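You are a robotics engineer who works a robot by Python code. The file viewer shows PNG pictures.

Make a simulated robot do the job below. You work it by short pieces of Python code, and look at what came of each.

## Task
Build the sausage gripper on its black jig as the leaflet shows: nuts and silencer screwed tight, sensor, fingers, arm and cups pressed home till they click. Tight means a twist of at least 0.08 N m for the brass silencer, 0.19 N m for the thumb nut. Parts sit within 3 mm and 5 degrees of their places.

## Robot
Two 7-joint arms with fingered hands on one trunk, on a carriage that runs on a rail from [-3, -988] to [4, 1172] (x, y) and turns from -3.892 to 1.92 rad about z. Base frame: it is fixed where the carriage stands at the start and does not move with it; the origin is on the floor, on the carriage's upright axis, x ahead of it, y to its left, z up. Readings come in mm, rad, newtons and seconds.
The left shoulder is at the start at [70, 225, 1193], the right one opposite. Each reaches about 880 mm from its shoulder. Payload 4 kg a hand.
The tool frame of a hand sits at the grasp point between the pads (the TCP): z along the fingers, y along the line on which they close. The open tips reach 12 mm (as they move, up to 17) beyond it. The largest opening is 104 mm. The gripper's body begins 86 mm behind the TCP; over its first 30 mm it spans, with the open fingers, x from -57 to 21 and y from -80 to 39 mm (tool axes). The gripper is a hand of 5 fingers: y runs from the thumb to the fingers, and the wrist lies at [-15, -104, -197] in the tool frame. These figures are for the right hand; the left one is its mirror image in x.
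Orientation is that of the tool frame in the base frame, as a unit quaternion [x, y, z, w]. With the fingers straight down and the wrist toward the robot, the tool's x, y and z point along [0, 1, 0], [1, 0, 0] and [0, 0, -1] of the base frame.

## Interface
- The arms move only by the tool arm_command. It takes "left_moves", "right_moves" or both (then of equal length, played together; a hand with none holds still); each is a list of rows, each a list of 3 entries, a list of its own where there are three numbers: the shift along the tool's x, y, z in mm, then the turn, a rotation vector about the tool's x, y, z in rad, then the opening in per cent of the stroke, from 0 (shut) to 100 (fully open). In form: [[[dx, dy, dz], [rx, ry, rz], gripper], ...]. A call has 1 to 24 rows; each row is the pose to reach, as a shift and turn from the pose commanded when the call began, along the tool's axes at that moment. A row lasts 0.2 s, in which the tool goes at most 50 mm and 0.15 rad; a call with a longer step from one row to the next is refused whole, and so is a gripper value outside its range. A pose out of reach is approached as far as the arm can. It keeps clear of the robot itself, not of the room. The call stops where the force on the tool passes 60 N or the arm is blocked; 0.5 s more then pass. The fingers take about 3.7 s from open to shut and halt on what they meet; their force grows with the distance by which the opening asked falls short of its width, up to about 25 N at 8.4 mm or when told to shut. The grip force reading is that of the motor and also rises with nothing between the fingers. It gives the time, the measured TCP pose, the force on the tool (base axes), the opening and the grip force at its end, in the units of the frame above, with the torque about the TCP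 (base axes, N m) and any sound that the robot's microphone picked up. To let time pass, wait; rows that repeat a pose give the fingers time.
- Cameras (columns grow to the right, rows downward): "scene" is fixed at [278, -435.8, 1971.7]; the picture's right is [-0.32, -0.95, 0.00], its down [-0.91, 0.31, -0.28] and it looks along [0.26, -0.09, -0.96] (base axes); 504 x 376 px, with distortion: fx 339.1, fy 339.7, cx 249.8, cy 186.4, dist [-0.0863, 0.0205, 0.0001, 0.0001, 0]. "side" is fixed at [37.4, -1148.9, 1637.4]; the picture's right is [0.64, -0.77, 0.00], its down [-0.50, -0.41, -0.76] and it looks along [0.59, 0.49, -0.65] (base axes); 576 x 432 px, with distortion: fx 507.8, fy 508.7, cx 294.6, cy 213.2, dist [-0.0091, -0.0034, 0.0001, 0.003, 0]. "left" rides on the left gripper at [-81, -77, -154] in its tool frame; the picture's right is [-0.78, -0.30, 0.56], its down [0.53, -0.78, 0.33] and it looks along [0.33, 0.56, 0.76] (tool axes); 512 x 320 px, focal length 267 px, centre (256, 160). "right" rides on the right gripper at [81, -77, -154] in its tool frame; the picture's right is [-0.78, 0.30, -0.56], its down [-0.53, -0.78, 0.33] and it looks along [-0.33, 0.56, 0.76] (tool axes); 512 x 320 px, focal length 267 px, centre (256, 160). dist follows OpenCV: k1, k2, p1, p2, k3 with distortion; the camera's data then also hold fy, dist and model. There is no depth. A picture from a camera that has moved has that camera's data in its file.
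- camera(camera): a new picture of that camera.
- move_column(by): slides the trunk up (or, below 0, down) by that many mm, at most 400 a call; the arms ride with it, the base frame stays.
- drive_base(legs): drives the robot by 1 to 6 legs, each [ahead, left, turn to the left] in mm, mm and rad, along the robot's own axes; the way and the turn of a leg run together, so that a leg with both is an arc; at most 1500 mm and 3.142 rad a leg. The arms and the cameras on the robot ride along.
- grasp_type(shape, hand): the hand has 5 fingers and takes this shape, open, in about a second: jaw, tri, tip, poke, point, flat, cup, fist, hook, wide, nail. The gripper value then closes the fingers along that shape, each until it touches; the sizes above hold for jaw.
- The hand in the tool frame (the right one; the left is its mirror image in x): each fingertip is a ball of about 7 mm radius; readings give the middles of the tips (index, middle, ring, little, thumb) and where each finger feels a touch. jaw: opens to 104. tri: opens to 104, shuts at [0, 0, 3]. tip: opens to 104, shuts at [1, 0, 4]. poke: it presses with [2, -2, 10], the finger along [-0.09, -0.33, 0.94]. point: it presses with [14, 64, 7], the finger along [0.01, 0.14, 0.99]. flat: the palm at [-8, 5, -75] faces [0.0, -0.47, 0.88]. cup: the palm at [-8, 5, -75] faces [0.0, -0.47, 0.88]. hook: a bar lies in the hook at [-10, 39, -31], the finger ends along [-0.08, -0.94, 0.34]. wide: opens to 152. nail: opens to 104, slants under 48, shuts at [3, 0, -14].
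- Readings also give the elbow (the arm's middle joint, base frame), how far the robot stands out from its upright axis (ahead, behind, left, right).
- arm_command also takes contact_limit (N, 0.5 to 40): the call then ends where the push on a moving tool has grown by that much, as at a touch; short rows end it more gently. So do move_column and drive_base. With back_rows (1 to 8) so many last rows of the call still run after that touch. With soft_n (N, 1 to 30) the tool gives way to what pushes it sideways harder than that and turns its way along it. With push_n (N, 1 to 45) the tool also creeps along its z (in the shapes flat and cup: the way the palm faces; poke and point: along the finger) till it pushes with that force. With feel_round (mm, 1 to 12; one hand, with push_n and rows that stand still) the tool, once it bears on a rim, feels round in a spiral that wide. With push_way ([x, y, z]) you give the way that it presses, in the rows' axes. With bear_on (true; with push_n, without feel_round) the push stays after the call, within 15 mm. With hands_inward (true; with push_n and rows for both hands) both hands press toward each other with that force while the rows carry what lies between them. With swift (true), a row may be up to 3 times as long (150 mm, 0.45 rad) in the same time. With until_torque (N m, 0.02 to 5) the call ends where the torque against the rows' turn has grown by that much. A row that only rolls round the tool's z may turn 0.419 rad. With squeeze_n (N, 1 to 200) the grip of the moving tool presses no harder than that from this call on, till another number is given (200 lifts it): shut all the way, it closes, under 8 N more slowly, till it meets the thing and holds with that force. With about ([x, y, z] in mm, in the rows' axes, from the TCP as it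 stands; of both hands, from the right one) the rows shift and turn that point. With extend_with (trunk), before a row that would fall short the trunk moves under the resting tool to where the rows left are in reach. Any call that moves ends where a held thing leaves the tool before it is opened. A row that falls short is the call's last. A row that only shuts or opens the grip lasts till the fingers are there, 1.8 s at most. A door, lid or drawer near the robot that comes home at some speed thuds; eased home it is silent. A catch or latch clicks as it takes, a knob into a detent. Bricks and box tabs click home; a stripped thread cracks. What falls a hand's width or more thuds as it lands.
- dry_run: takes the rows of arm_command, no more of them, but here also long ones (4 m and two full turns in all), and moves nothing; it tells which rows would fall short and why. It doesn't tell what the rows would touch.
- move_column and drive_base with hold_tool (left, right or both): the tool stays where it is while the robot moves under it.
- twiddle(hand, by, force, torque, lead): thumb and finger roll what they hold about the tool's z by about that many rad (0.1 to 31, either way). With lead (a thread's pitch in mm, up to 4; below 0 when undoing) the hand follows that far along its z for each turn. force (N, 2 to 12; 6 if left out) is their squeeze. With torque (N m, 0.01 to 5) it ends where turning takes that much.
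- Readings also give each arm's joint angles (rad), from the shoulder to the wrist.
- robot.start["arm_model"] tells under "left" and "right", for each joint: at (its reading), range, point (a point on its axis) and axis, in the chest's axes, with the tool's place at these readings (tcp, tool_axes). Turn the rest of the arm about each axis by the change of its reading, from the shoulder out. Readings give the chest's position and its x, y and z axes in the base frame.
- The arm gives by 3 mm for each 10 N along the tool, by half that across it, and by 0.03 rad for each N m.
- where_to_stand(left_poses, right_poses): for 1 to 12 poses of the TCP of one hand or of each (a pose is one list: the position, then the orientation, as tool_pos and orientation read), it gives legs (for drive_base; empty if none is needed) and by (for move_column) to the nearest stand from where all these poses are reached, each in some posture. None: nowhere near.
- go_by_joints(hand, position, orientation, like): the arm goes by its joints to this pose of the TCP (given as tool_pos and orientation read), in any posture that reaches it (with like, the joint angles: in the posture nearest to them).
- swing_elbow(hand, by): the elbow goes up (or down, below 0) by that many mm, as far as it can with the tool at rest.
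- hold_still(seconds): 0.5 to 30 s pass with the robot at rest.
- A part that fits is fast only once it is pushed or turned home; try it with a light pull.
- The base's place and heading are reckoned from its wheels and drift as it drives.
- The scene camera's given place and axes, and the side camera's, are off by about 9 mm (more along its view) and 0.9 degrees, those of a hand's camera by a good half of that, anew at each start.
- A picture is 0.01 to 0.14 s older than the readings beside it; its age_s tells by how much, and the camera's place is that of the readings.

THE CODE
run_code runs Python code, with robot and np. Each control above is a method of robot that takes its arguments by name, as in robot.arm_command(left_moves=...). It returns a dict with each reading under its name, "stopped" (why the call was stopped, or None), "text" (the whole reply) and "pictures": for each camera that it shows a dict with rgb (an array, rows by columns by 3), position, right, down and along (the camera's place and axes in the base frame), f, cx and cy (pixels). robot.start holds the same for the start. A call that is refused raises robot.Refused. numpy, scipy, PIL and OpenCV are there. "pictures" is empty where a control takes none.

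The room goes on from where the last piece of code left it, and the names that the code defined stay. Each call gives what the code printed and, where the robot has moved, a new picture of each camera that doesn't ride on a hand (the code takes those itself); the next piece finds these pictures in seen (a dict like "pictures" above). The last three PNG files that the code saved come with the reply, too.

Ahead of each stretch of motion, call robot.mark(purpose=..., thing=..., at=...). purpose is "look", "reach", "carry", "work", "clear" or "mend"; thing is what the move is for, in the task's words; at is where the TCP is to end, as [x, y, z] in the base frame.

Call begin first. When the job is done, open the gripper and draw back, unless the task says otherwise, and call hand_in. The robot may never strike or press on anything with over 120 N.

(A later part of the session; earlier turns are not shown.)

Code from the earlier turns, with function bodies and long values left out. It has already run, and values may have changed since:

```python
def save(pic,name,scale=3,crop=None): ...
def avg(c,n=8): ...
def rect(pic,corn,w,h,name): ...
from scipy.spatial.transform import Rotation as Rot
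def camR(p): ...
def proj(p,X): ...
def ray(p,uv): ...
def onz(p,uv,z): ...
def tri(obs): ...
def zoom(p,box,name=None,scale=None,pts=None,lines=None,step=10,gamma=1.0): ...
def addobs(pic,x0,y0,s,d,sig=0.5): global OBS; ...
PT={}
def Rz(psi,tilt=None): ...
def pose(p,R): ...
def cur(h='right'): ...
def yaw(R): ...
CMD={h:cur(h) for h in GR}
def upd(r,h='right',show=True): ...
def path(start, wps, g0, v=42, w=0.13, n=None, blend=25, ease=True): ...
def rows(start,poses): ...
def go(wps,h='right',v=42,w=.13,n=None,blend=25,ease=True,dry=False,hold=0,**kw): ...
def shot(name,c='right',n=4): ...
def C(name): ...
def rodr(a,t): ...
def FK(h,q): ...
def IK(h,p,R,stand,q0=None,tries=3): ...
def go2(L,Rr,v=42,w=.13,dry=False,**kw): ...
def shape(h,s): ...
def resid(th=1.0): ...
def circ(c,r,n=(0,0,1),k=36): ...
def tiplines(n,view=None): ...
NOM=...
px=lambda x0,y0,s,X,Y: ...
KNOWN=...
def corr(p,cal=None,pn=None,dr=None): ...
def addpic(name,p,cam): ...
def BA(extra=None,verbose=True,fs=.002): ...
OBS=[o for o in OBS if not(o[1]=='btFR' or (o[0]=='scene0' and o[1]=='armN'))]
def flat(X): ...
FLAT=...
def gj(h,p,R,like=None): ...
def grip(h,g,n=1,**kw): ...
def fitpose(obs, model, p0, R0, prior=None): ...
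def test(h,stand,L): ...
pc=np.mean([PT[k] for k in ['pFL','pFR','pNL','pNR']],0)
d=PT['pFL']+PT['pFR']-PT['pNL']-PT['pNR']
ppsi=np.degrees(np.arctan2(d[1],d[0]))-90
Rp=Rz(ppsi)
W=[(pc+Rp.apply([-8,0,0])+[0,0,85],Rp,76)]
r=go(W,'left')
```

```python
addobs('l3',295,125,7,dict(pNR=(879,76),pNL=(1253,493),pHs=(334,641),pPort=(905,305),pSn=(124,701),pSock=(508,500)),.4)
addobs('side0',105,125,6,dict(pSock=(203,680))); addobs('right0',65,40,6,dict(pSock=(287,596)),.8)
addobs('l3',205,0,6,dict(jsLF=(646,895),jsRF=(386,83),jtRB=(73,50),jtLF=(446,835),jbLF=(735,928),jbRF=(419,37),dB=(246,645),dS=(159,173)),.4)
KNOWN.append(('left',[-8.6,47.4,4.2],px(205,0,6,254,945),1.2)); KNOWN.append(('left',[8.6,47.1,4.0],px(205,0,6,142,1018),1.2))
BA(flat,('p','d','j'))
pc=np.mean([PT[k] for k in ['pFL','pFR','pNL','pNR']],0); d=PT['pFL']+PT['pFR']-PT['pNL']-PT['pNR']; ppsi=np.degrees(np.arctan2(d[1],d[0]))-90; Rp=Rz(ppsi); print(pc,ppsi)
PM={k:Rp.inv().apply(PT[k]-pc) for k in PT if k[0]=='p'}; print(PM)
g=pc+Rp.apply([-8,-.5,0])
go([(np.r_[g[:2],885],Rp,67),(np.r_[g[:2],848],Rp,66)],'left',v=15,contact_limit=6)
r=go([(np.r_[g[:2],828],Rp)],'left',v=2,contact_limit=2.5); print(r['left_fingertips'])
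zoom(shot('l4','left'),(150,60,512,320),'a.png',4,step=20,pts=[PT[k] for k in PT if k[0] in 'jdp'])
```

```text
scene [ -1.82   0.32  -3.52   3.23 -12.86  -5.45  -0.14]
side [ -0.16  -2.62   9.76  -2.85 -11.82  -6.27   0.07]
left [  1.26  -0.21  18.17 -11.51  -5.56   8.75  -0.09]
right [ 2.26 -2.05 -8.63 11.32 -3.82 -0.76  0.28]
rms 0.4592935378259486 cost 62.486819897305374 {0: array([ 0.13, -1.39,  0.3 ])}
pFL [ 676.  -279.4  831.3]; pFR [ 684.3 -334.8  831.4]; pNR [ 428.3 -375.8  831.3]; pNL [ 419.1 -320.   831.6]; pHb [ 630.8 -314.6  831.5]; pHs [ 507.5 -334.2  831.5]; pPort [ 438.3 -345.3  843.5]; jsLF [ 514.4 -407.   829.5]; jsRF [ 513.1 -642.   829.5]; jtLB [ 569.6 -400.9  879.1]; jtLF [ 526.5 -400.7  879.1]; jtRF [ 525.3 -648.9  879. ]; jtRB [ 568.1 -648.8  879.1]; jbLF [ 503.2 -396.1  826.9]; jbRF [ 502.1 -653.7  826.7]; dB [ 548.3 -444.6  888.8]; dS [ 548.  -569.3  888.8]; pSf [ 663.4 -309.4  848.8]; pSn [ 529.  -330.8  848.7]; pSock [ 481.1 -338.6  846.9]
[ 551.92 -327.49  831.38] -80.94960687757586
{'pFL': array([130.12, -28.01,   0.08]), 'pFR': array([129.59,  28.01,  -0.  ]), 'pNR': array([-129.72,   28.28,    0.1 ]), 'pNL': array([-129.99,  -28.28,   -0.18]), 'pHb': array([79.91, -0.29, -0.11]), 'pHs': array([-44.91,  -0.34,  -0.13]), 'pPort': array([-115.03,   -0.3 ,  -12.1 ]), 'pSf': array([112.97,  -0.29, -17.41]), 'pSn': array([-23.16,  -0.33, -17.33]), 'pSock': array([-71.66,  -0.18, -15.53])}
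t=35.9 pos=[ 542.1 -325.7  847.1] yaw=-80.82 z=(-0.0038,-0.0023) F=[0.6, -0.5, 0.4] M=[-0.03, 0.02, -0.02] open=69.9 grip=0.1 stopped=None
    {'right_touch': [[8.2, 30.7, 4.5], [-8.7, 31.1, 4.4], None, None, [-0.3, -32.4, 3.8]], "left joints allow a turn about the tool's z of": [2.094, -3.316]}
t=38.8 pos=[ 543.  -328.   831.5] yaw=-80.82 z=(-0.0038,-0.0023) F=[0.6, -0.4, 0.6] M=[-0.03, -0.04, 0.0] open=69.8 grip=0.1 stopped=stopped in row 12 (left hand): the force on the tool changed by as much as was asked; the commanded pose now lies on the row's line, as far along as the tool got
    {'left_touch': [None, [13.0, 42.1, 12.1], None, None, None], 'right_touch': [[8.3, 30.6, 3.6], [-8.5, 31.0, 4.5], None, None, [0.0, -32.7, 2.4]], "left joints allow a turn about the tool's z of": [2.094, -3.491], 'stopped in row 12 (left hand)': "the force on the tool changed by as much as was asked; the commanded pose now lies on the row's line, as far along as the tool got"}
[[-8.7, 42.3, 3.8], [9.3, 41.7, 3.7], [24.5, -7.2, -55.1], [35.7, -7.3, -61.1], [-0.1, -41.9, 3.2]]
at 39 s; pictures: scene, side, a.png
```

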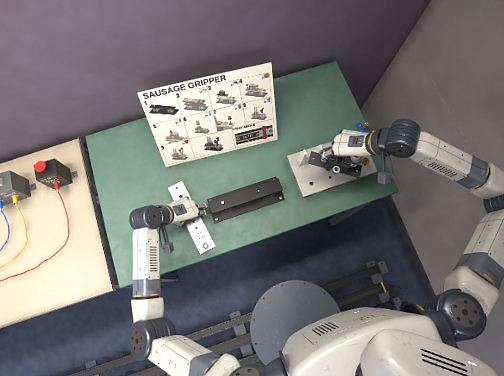

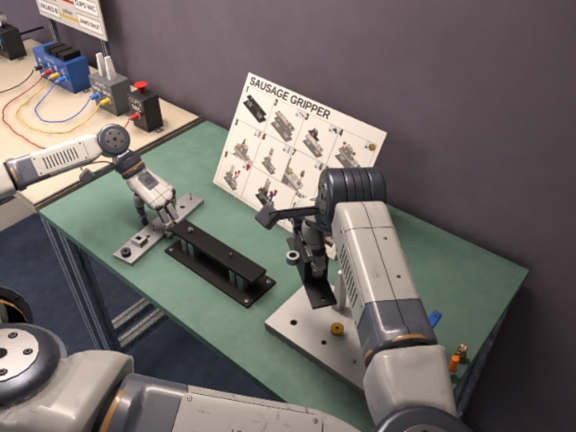

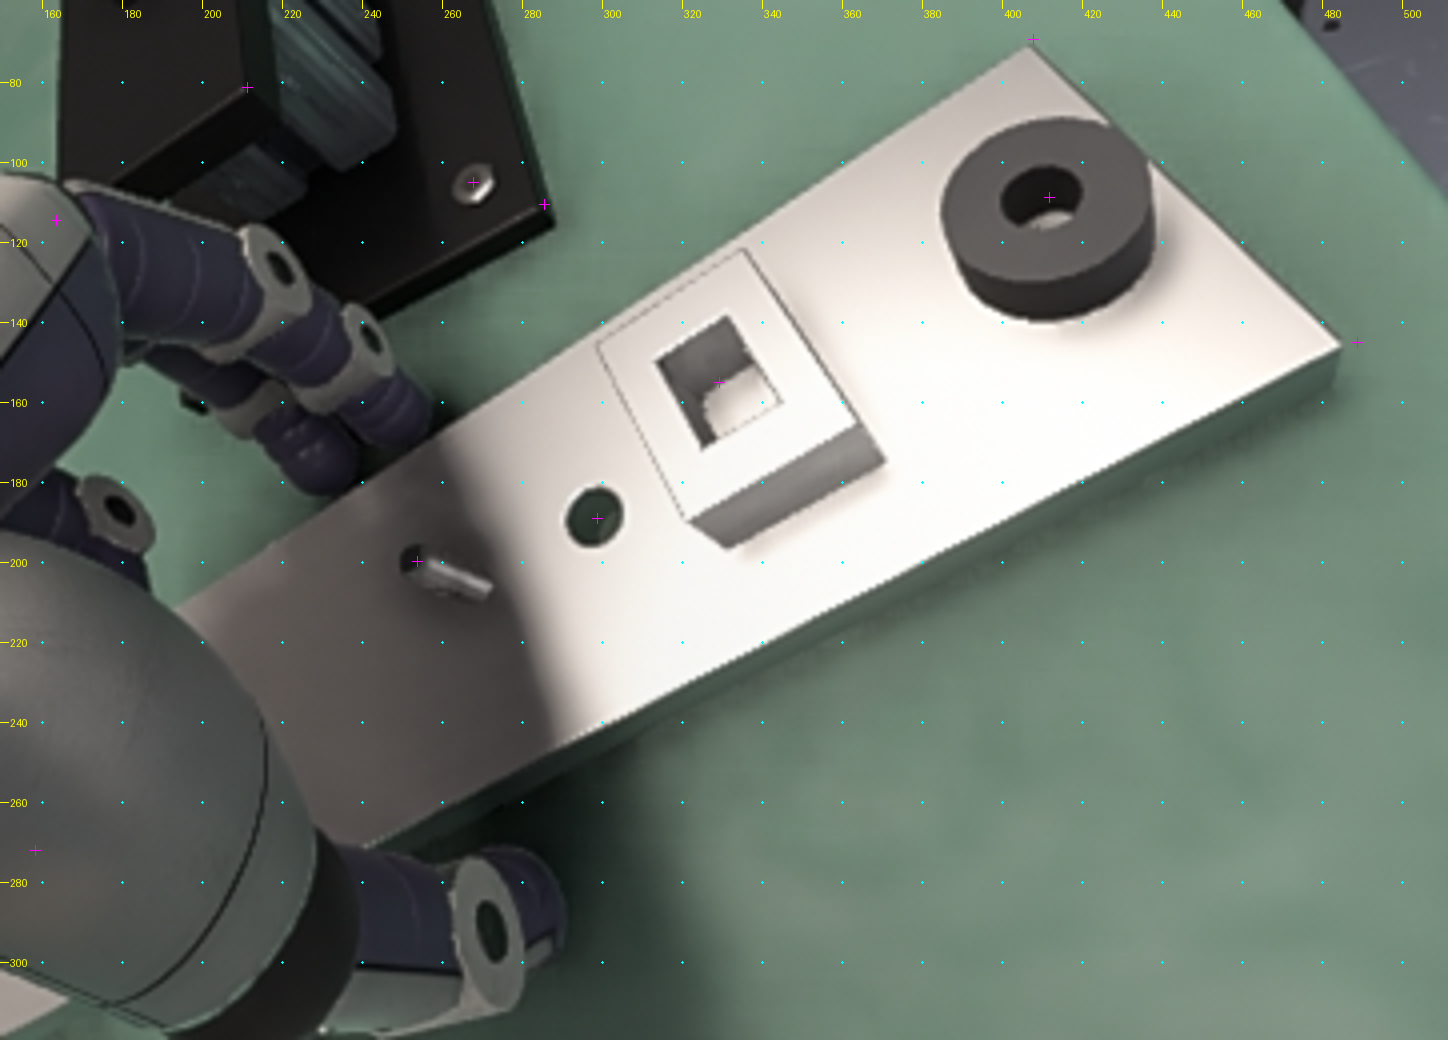

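```python
addobs('l4',150,60,4,dict(pNR=(1029,44),pNL=(1342,345),pHs=(594,517),pPort=(1042,198),pSn=(415,560),pSock=(719,381),jsLF=(472,183),jbLF=(544,207),jtLF=(246,89)),.5)
r=grip('left',0,2,squeeze_n=18)
robot.mark(purpose='carry',thing='base plate',at=[548,-532,890])
r=go([(CMD['left'][0]+[0,0,24],Rp)],'left',v=7); print(r['left_fingertips'])
zoom(shot('l5','left'),(150,60,512,320),'a.png',4,step=20)
BA(flat,('p','d','j'))
```

```text
t=40.8 pos=[ 543.1 -328.   831.4] yaw=-80.94 z=(-0.0038,-0.0023) F=[0.5, -0.6, 0.8] M=[-0.06, -0.01, -0.01] open=48.7 grip=17.9 stopped=None
    {'left_mean force': [0.27, -0.73, 1.28], 'left_touch': [[-9.7, 29.3, 3.7], [8.8, 29.5, 4.8], None, None, [-0.2, -28.0, 2.9]], 'right_mean force': [0.11, 0.06, -4.04], 'right_touch': [[8.8, 30.6, 4.1], [-8.3, 30.5, 4.0], None, None, [-0.1, -32.8, 3.0]], "left joints allow a turn about the tool's z of": [2.094, -3.491]}
[[-8.8, 31.9, 4.4], [9.3, 32.7, 3.9], [24.4, -6.9, -61.7], [36.0, -6.6, -66.5], [0.0, -31.9, 2.7]]
t=42.8 pos=[ 543.1 -327.4  854.9] yaw=-80.94 z=(0.0037,0.0043) F=[0.4, 0.5, -4.8] M=[0.01, 0.05, 0.02] open=48.0 grip=18.3 stopped=None
    {'left_touch': [[-8.7, 28.6, 3.5], [8.0, 29.4, 4.4], None, None, [-0.5, -27.0, 3.1]], 'right_touch': [[8.9, 31.1, 4.0], [-9.2, 30.1, 3.5], None, None, [-0.1, -32.6, 3.2]], "left joints allow a turn about the tool's z of": [2.094, -3.316]}
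[[-8.9, 32.9, 3.4], [8.6, 32.9, 3.8], [25.1, -5.1, -65.3], [37.5, -5.0, -69.7], [0.0, -31.9, 2.7]]
scene [ -1.86   0.46  -3.66   3.01 -12.96  -5.6   -0.14]
side [ -0.46  -2.67   9.56  -2.83 -12.22  -6.14   0.05]
left [  1.33  -0.14  17.65 -11.81  -5.32   8.65   0.57]
right [ 2.18 -2.1  -8.64 11.54 -4.06 -0.76  0.21]
rms 0.46374887558663347 cost 66.14652790680157 {0: array([ 0.33, -1.39,  0.25])}
pFL [ 676.2 -279.5  831.2]; pFR [ 684.5 -334.9  831.3]; pNR [ 428.3 -375.8  831.1]; pNL [ 419.4 -320.1  831.3]; pHb [ 631.  -314.8  831.3]; pHs [ 507.7 -334.3  831.4]; pPort [ 438.4 -345.3  843.6]; jsLF [ 514.5 -407.1  829.5]; jsRF [ 513.2 -642.1  829.5]; jtLB [ 569.7 -400.9  879.2]; jtLF [ 526.6 -400.7  879.3]; jtRF [ 525.3 -649.   879.1]; jtRB [ 568.1 -649.   879.2]; jbLF [ 503.3 -396.1  826.6]; jbRF [ 502.2 -653.8  826.7]; dB [ 548.3 -444.7  888.8]; dS [ 548.  -569.4  888.8]; pSf [ 663.6 -309.5  848.8]; pSn [ 529.1 -330.9  848.8]; pSock [ 480.9 -338.7  846.7]
at 43 s; pictures: scene, side, a.png
```

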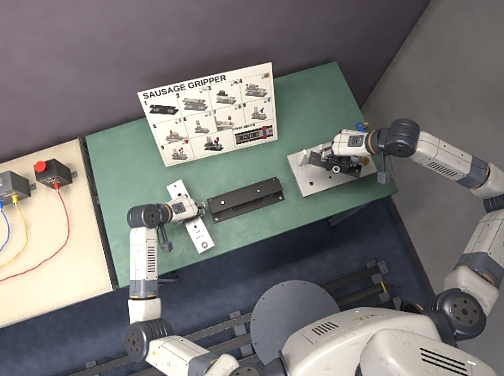

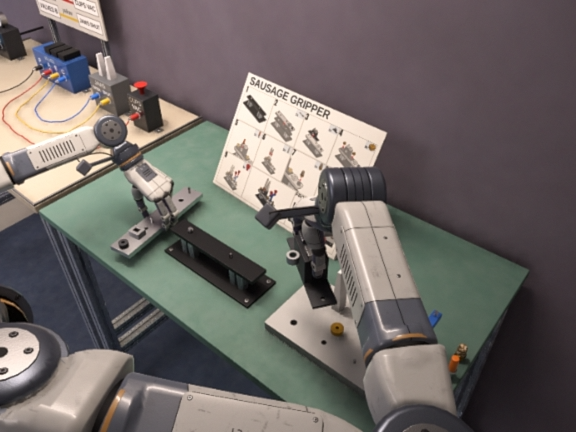

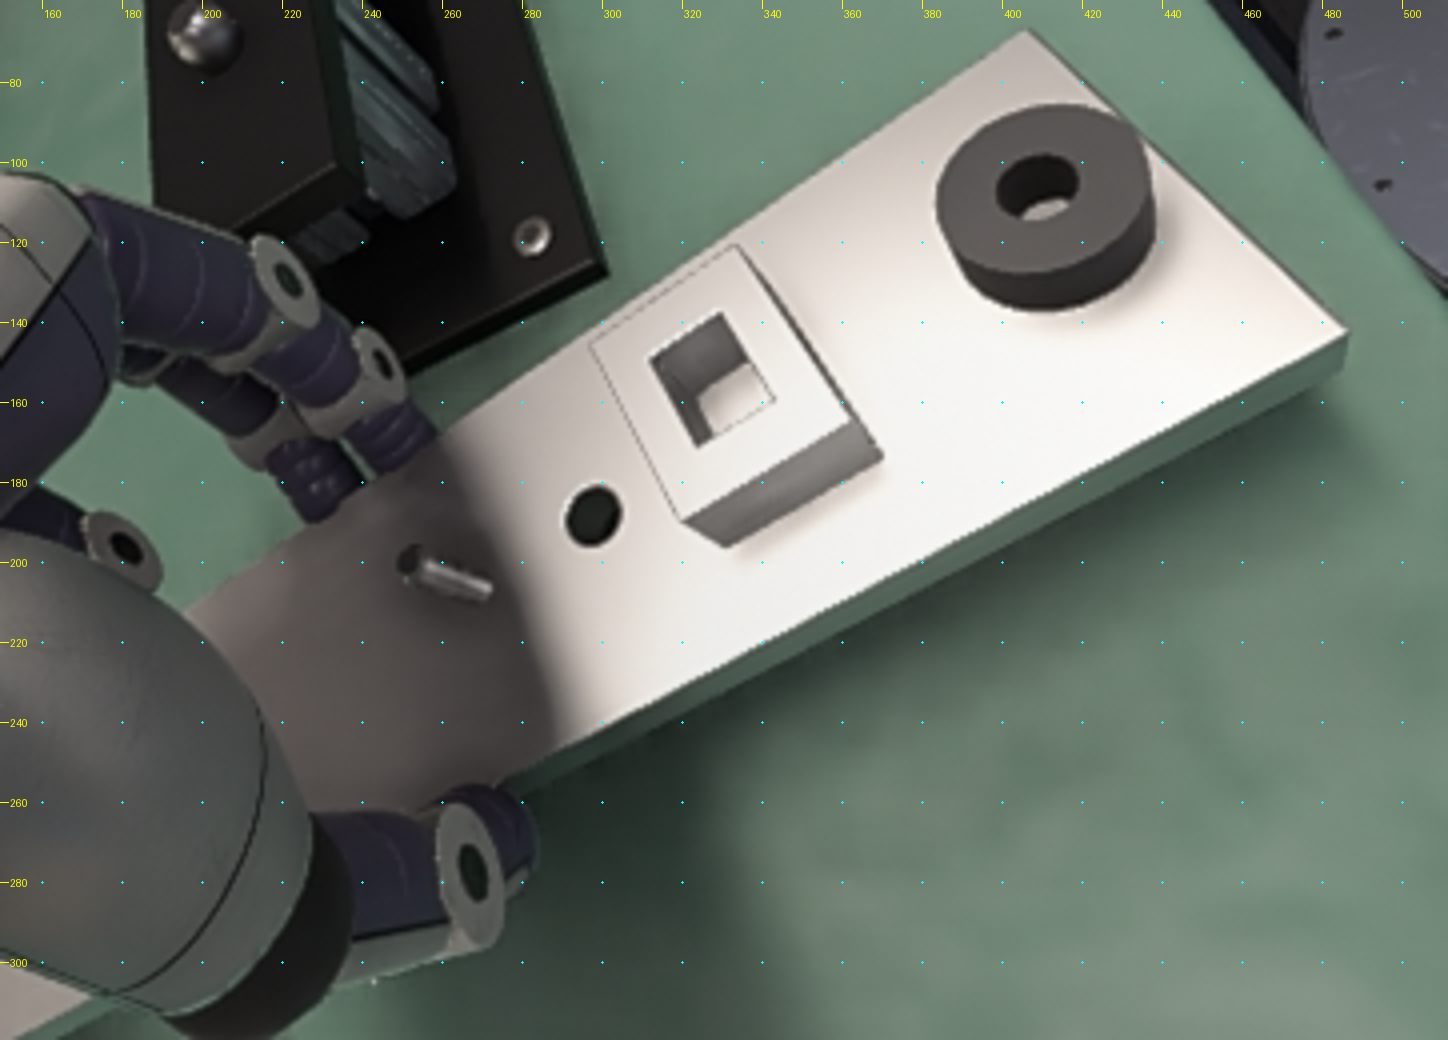

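```python
pc=np.mean([PT[k] for k in ['pFL','pFR','pNL','pNR']],0)
PM={k:Rp.inv().apply(PT[k]-pc) for k in PT if k[0]=='p'}
NL=corr(NOM['left'])
o=dict(pNR=(1027,29),pNL=(1350,330),pHs=(593,516),pPort=(1038,187),pSn=(412,561),pSock=(714,378))
ph,Rh=fitpose([(NL,k,px(150,60,4,*v)) for k,v in o.items()],PM,np.zeros(3),Rot.identity())
d=PT['jtLB']+PT['jtLF']+PT['jsLF']-PT['jtRB']-PT['jtRF']-PT['jsRF']; jpsi=np.degrees(np.arctan2(d[1],d[0]))-90; Rj=Rz(jpsi); print(jpsi)
jc=(PT['dB']+PT['dS'])/2-Rj.apply([17.5,0,0]); jc[2]=PT['jtLF'][2]+10; print(jc)
g=jc+[0,0,24]-Rj.apply(ph)
p0=CMD['left'][0]
W=[(np.r_[p0[:2],925],Rp),(p0*.5+g*.5+[0,0,58],Rz(-42)),(g+[0,0,16],Rj),(g,Rj)]
go(W,'left',v=25,w=.1,dry=True)
r=go(W,'left',v=25,w=.1,blend=15)
shot('l6','left'); shot('r11'); shot('s1','side')
zoom(C('l6'),(150,60,512,320),'a.png',4,step=20,pts=[PT[k] for k in PT if k[0] in 'jdy'])
zoom(C('r11'),(115,0,245,150),'b.png',8,gamma=.8,pts=[PT[k] for k in PT if k[0] in 'jdy'])
zoom(C('s1'),(150,190,290,315),'c.png',8,gamma=.8,pts=[PT[k] for k in PT if k[0] in 'jdy'])
```

```text
fit shift [8.93 1.47 0.86] rot deg [ 0.35 -1.16 -0.19] rms 0.16
-0.3259417018057462
[ 548.09 -524.56  889.25]
20 rows: every row is in reach
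left fingertips at the last pose, as now bent (base frame): [[579.0, -541.0, 910.0], [579.0, -524.0, 910.0], [541.0, -507.0, 979.0], [541.0, -495.0, 984.0], [514.0, -532.0, 911.0]]
t=47.1 pos=[ 547.3 -532.7  913. ] yaw=-0.49 z=(-0.0014,0.0042) F=[-0.4, 0.1, -4.9] M=[-0.01, 0.0, 0.05] open=48.0 grip=17.8 stopped=None
    {'left_touch': [[-8.6, 28.2, 4.0], [8.4, 29.5, 3.7], None, None, [0.2, -27.5, 3.7]], 'right_touch': [[9.2, 30.2, 4.1], [-8.9, 30.9, 3.4], None, None, [-0.2, -32.3, 3.3]], "left joints allow a turn about the tool's z of": [3.84, -0.873]}
at 47 s; pictures: scene, side, a.png, b.png, c.png
```

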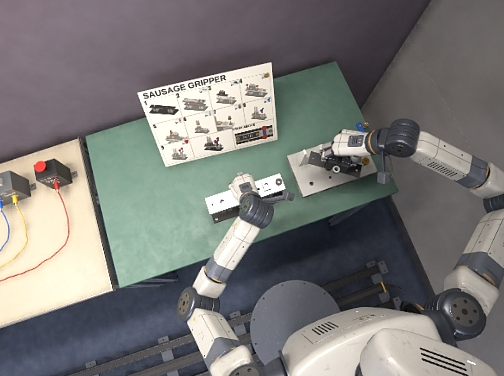

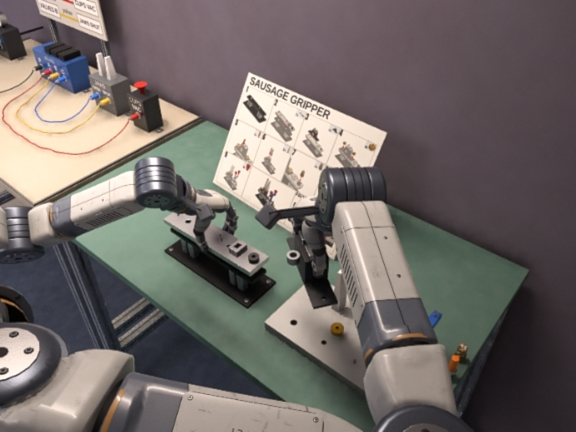

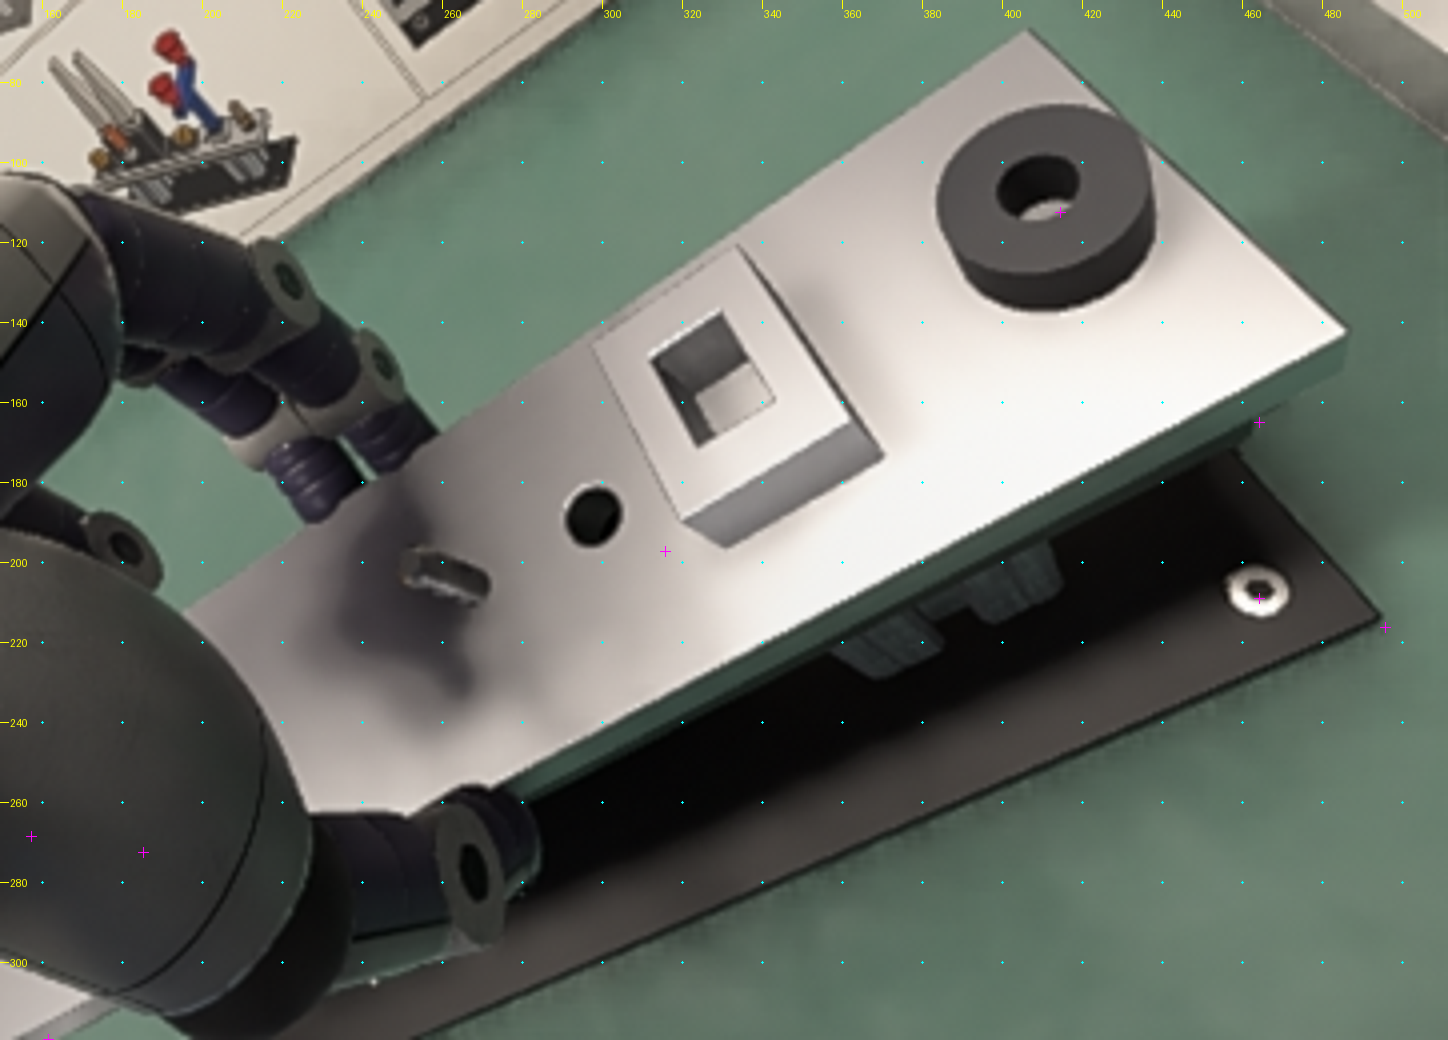

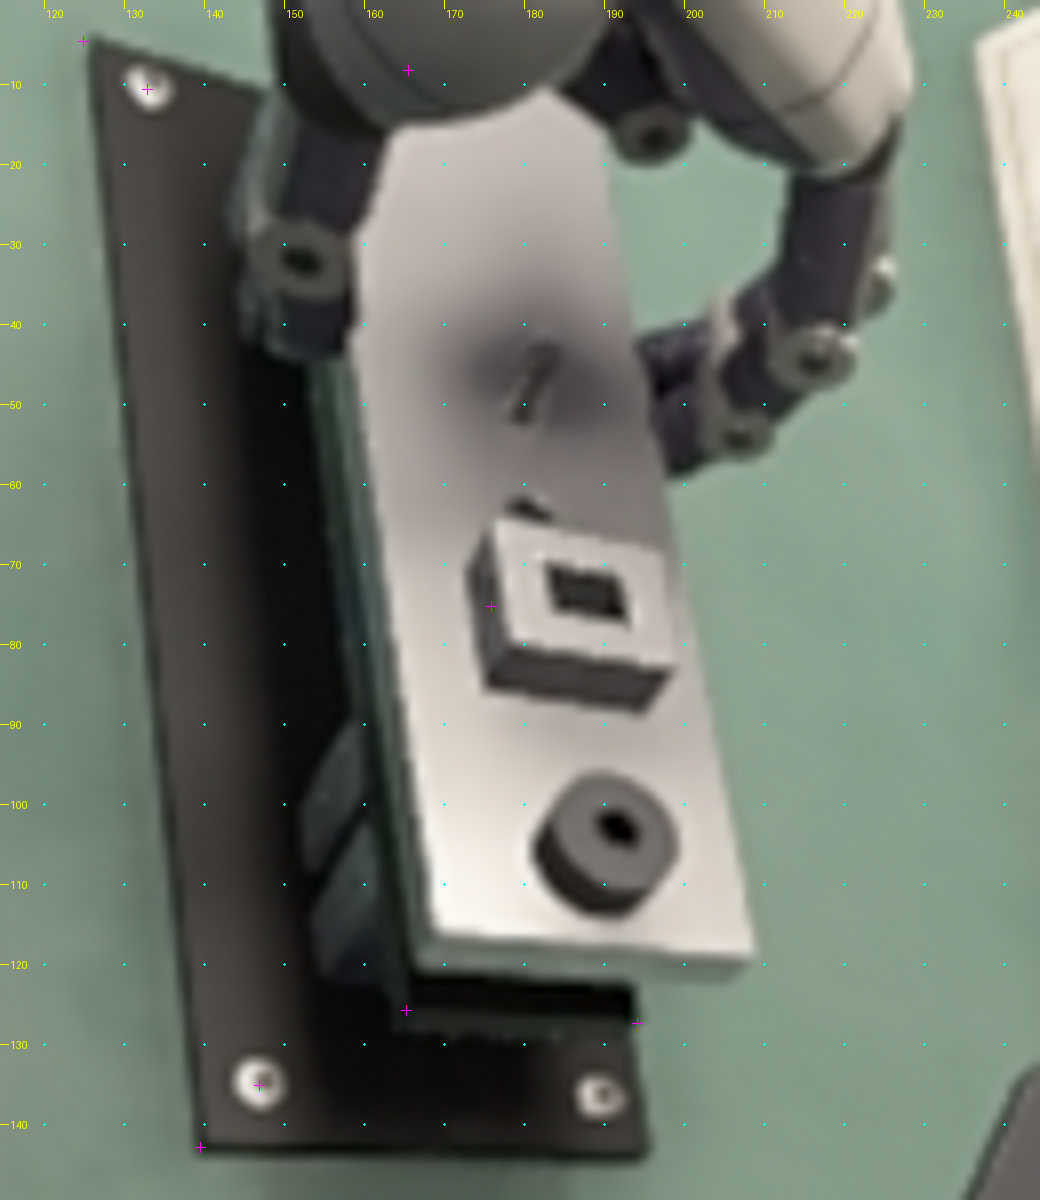

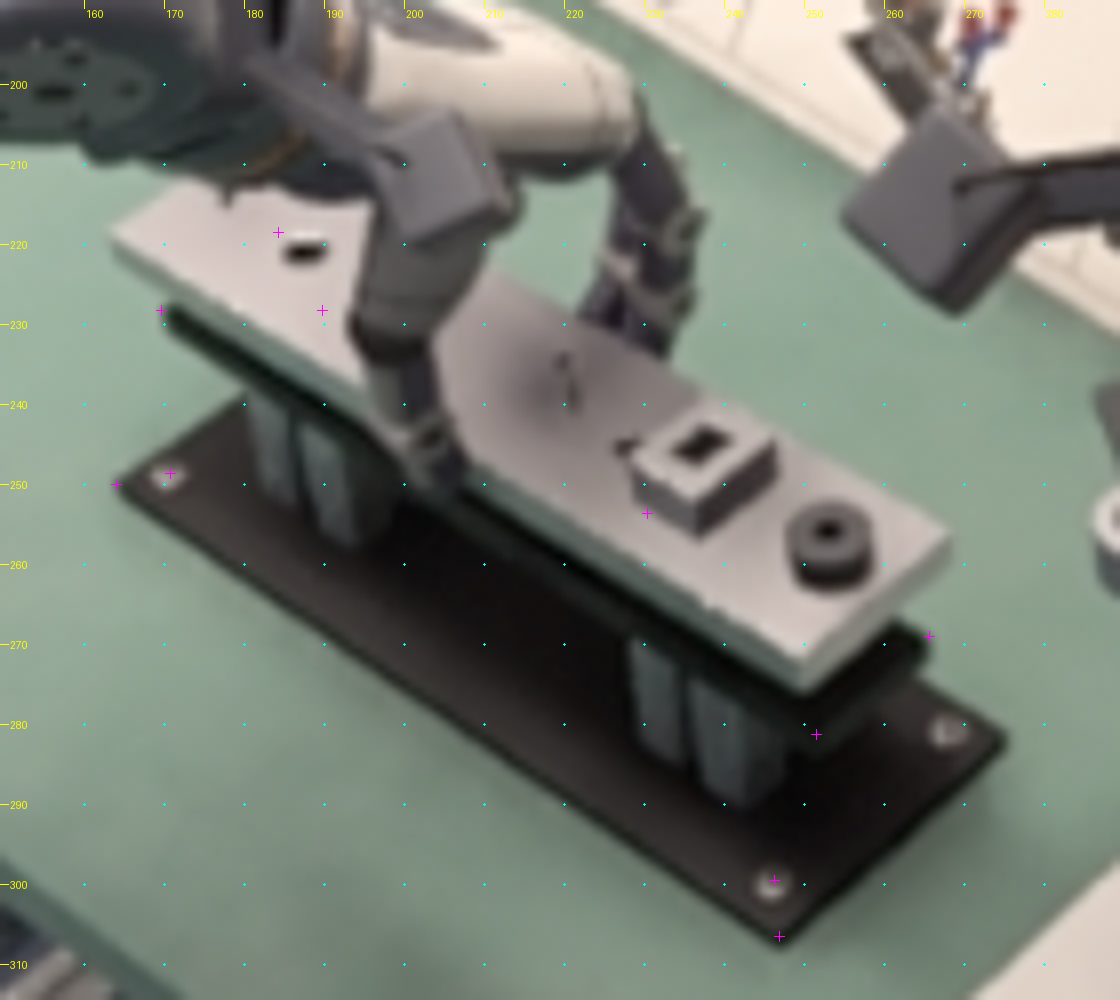

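```python
addobs('l6',150,60,4,dict(jsRF=(1259,589),jbRF=(1381,617),hNR=(1028,29),hNL=(1350,330),hHs=(593,516),hPort=(1038,188),hSock=(714,378)),.4)
addobs('r11',115,0,8,dict(jtRB=(638,1017),jsRF=(262,1082),jsLF=(151,86),jbLF=(90,38),jbRF=(200,1140),hNR=(757,946),hNL=(434,929),hPort=(617,828),hSock=(586,591)),.4)
addobs('s1',150,190,8,dict(hNR=(952,535),hNL=(803,668),hFL=(107,232),hHb=(304,250),hPort=(829,530),hSock=(705,444)),.4)
BA(flat,('h','d','j'))
ob=[(C(o[0]),'p'+o[1][1:],o[2]) for o in OBS if o[1][0]=='h']
jc=(PT['dB']+PT['dS'])/2-Rj.apply([17.5,0,0]); jc[2]=PT['jtLF'][2]+10
pp_,Rp_=fitpose(ob,PM,jc,Rj)
print(pp_+Rp_.apply(PM['pHb']+[0,0,10]),PT['dB']); print(pp_+Rp_.apply(PM['pHs']+[0,0,10]),PT['dS']); print(CMD['left'][0])
```

```text
scene [ -2.35   0.56  -3.66   2.61 -13.16  -5.71  -0.14]
side [ -1.2   -3.81   9.81  -2.29 -12.93  -5.84   0.01]
left [  1.12   0.3   17.55 -12.68  -5.6    8.38   0.94]
right [ 2.34 -1.8  -8.53 11.24 -3.91 -0.58  0.03]
rms 0.48288788834364893 cost 76.75029788319027 {0: array([ 1.02, -0.84, -0.2 ])}
jsLF [ 514.9 -407.   829.5]; jsRF [ 513.5 -642.2  829.5]; jtLB [ 570.1 -400.8  879.3]; jtLF [ 527.  -400.5  879.4]; jtRF [ 525.6 -648.8  879.2]; jtRB [ 568.3 -648.8  879.3]; jbLF [ 503.8 -396.   826.7]; jbRF [ 502.6 -653.5  826.9]; dB [ 548.7 -444.5  888.9]; dS [ 548.4 -569.3  888.9]; hNR [ 574.3 -652.3  915.7]; hNL [ 519.1 -652.7  913.8]; hPort [ 546.9 -637.4  926.5]; hSock [ 547.  -594.4  929.5]
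fit shift [-0.89  1.82 22.86] rot deg [-1.12 -0.12  0.09] rms 0.39
[ 547.67 -442.89  900.81] [ 548.73 -444.51  888.86]
[ 547.11 -567.72  903.28] [ 548.38 -569.3   888.89]
[ 546.57 -533.48  914.11]
at 47 s; pictures: none, as the robot has not moved
```

```python
def retarget(h,pnow,Rnow,pgoal,Rgoal):
    D=Rgoal*Rnow.inv(); p,R=CMD[h]; return np.array(pgoal)+D.apply(p-pnow),D*R
gp,gR=retarget('left',pp_,Rp_,jc,Rj); print(gp,yaw(gR))
r=go([(gp+[0,0,15],gR),(gp+[0,0,-3],gR)],'left',v=2.5,blend=2,contact_limit=7)
shot('l7','left'); shot('r12'); shot('s2','side')
zoom(C('l7'),(150,60,512,320),'a.png',4,step=20)
zoom(C('r12'),(115,0,245,150),'b.png',8,gamma=.8)
zoom(C('s2'),(150,190,290,315),'c.png',8,gamma=.8)
```

```text
[ 547.44 -535.33  891.04] -0.4180284151997732
t=50.4 pos=[ 546.2 -533.   892.3] yaw=-0.49 z=(0.0015,0.0212) F=[3.0, 0.0, -3.4] M=[-0.01, 0.04, -0.01] open=48.1 grip=17.9 stopped=stopped in row 13 (left hand): the force on the tool changed by as much as was asked; the commanded pose now lies on the row's line, as far along as the tool got
    {'left_touch': [[-8.6, 28.1, 3.9], [9.0, 29.1, 4.3], None, None, [-0.6, -27.2, 3.6]], 'right_touch': [[8.5, 31.3, 3.5], [-9.5, 31.0, 3.9], None, None, [-0.5, -33.3, 3.0]], "left joints allow a turn about the tool's z of": [3.84, -0.873], 'stopped in row 13 (left hand)': "the force on the tool changed by as much as was asked; the commanded pose now lies on the row's line, as far along as the tool got"}
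at 50 s; pictures: scene, side, a.png, b.png, c.png
```

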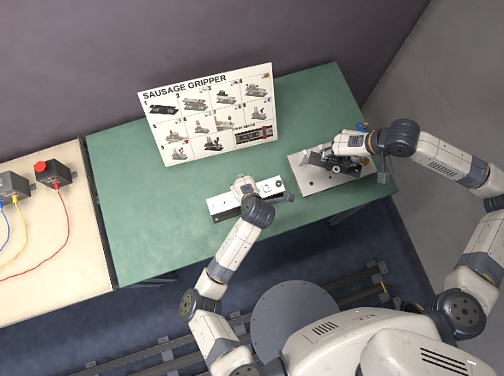

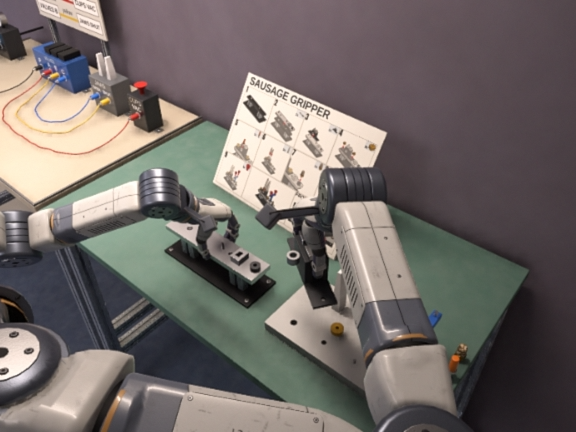

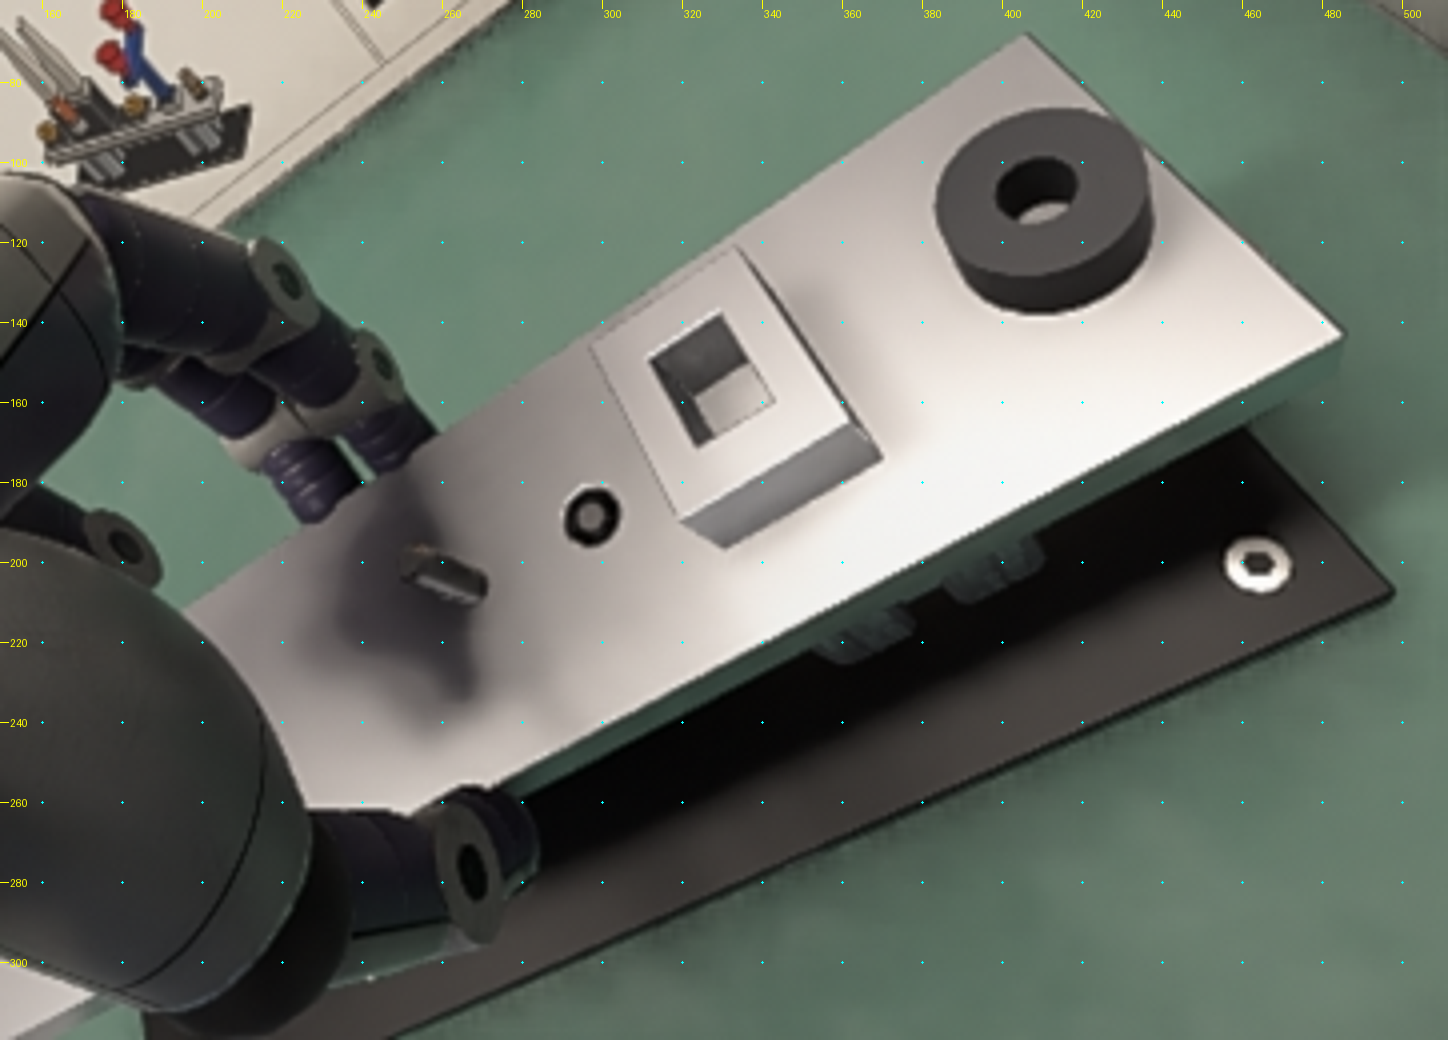

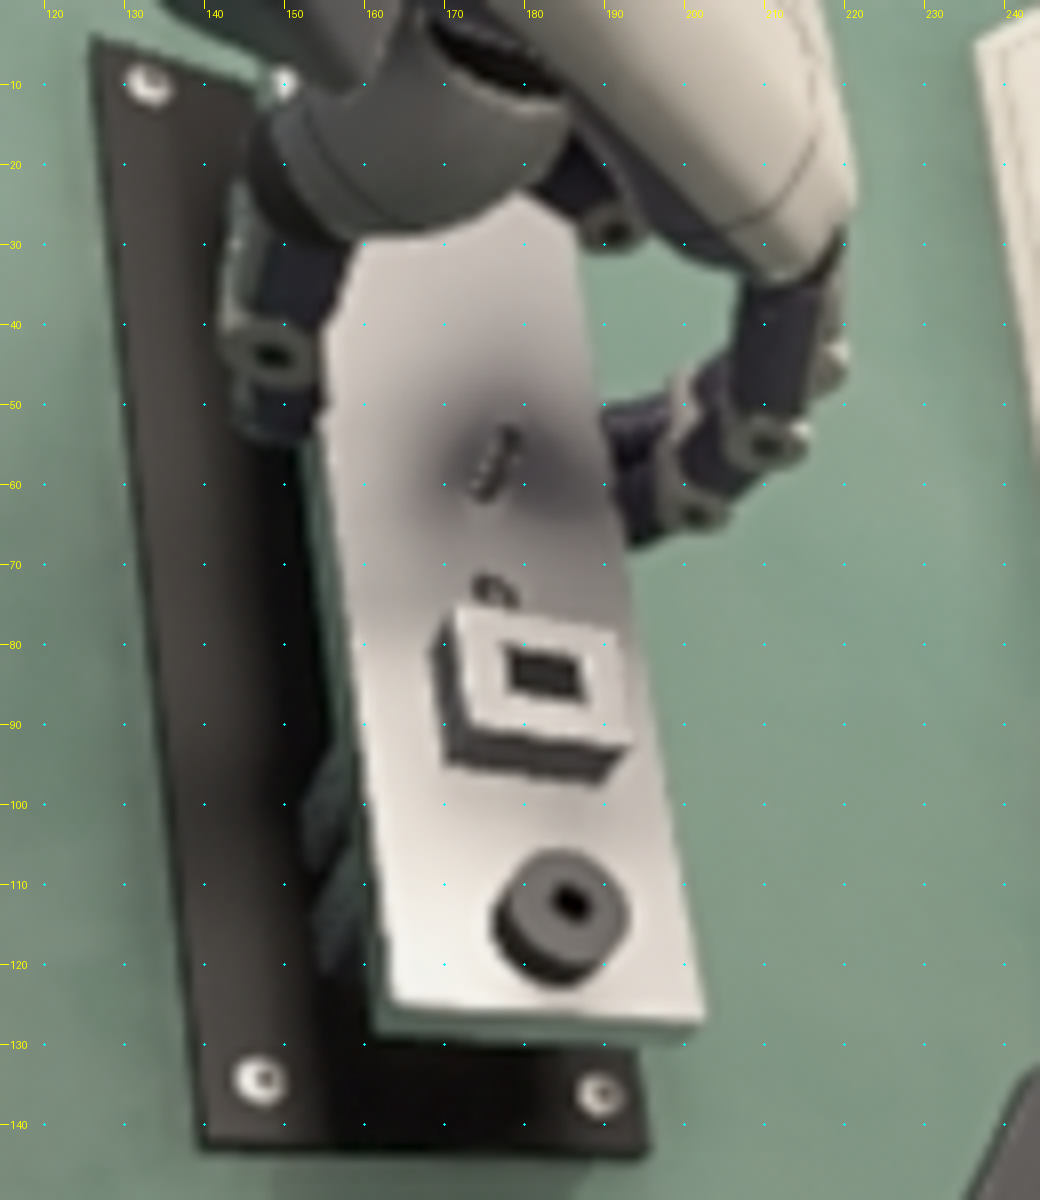

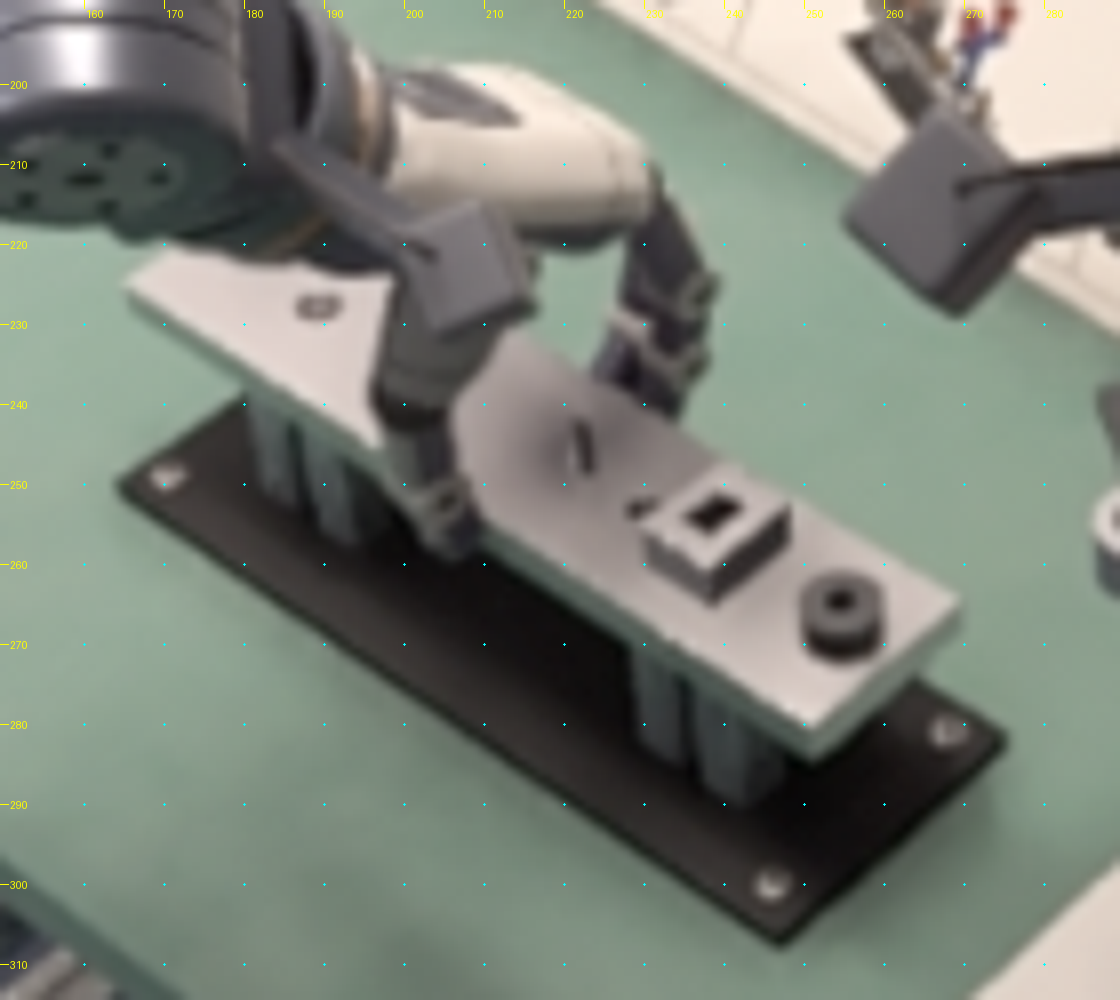

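```python
robot.mark(purpose='work',thing='base plate',at=[547,-533,891])
p,R=CMD['left']
r=go([(p+[0.5,0,-5],R)],'left',v=1.2,ease=False,contact_limit=12)
robot.mark(purpose='clear',thing='base plate',at=[570,-285,990])
grip('left',66)
shot('l8','left')
p,R=CMD['left']
go([(p+[0,0,55],R,70),([570,-285,990],Rz(-50),70)],'left')
shot('l9','left'); shot('r13'); shot('s3','side'); shot('c1','scene')
zoom(C('l9'),(200,0,512,280),'a.png',4,step=20,pts=[jc+Rj.apply(PM[k]) for k in PM])
zoom(C('r13'),(115,0,245,150),'b.png',8,gamma=.8,pts=[jc+Rj.apply(PM[k]) for k in PM])
zoom(C('s3'),(150,190,290,315),'c.png',8,gamma=.8,pts=[jc+Rj.apply(PM[k]) for k in PM])
```

```text
t=51.5 pos=[ 547.2 -534.2  891.8] yaw=-0.49 z=(0.0043,0.0212) F=[1.2, 0.4, 6.4] M=[0.0, 0.05, 0.05] open=48.5 grip=18.0 stopped=None
    {'left_touch': [[-8.6, 29.0, 4.7], [9.2, 28.3, 4.0], None, None, [0.3, -27.5, 3.3]], 'right_touch': [[8.8, 30.1, 3.4], [-8.4, 31.3, 4.2], None, None, [-0.3, -33.1, 3.1]], "left joints allow a turn about the tool's z of": [3.84, -0.873]}
t=54.2 pos=[ 546.4 -535.1  893.8] yaw=-0.33 z=(0.0043,0.0212) F=[0.2, 0.5, -0.8] M=[0.04, -0.01, -0.03] open=70.1 grip=0.1 stopped=None
    {'left_mean force': [0.43, -0.23, -0.88], 'right_mean force': [-0.17, 0.09, -4.0], 'right_touch': [[8.6, 31.7, 3.3], [-8.5, 31.6, 3.4], None, None, [0.4, -32.7, 3.1]], "left joints allow a turn about the tool's z of": [3.84, -0.873]}
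[[-9.2, 42.5, 4.6], [8.8, 41.5, 3.6], [24.8, -6.3, -57.7], [36.3, -7.5, -64.1], [0.8, -42.8, 3.0]]
t=56.7 pos=[ 571.2 -286.2  989.4] yaw=-50.12 z=(-0.0051,0.0024) F=[1.2, 1.5, 0.4] M=[0.0, 0.01, 0.02] open=73.6 grip=0.1 stopped=None
    {'right_touch': [[9.8, 31.1, 3.6], [-9.2, 31.0, 4.0], None, None, [0.0, -33.2, 3.5]], "left joints allow a turn about the tool's z of": [2.443, -1.745]}
at 57 s; pictures: scene, side, a.png, b.png, c.png
```

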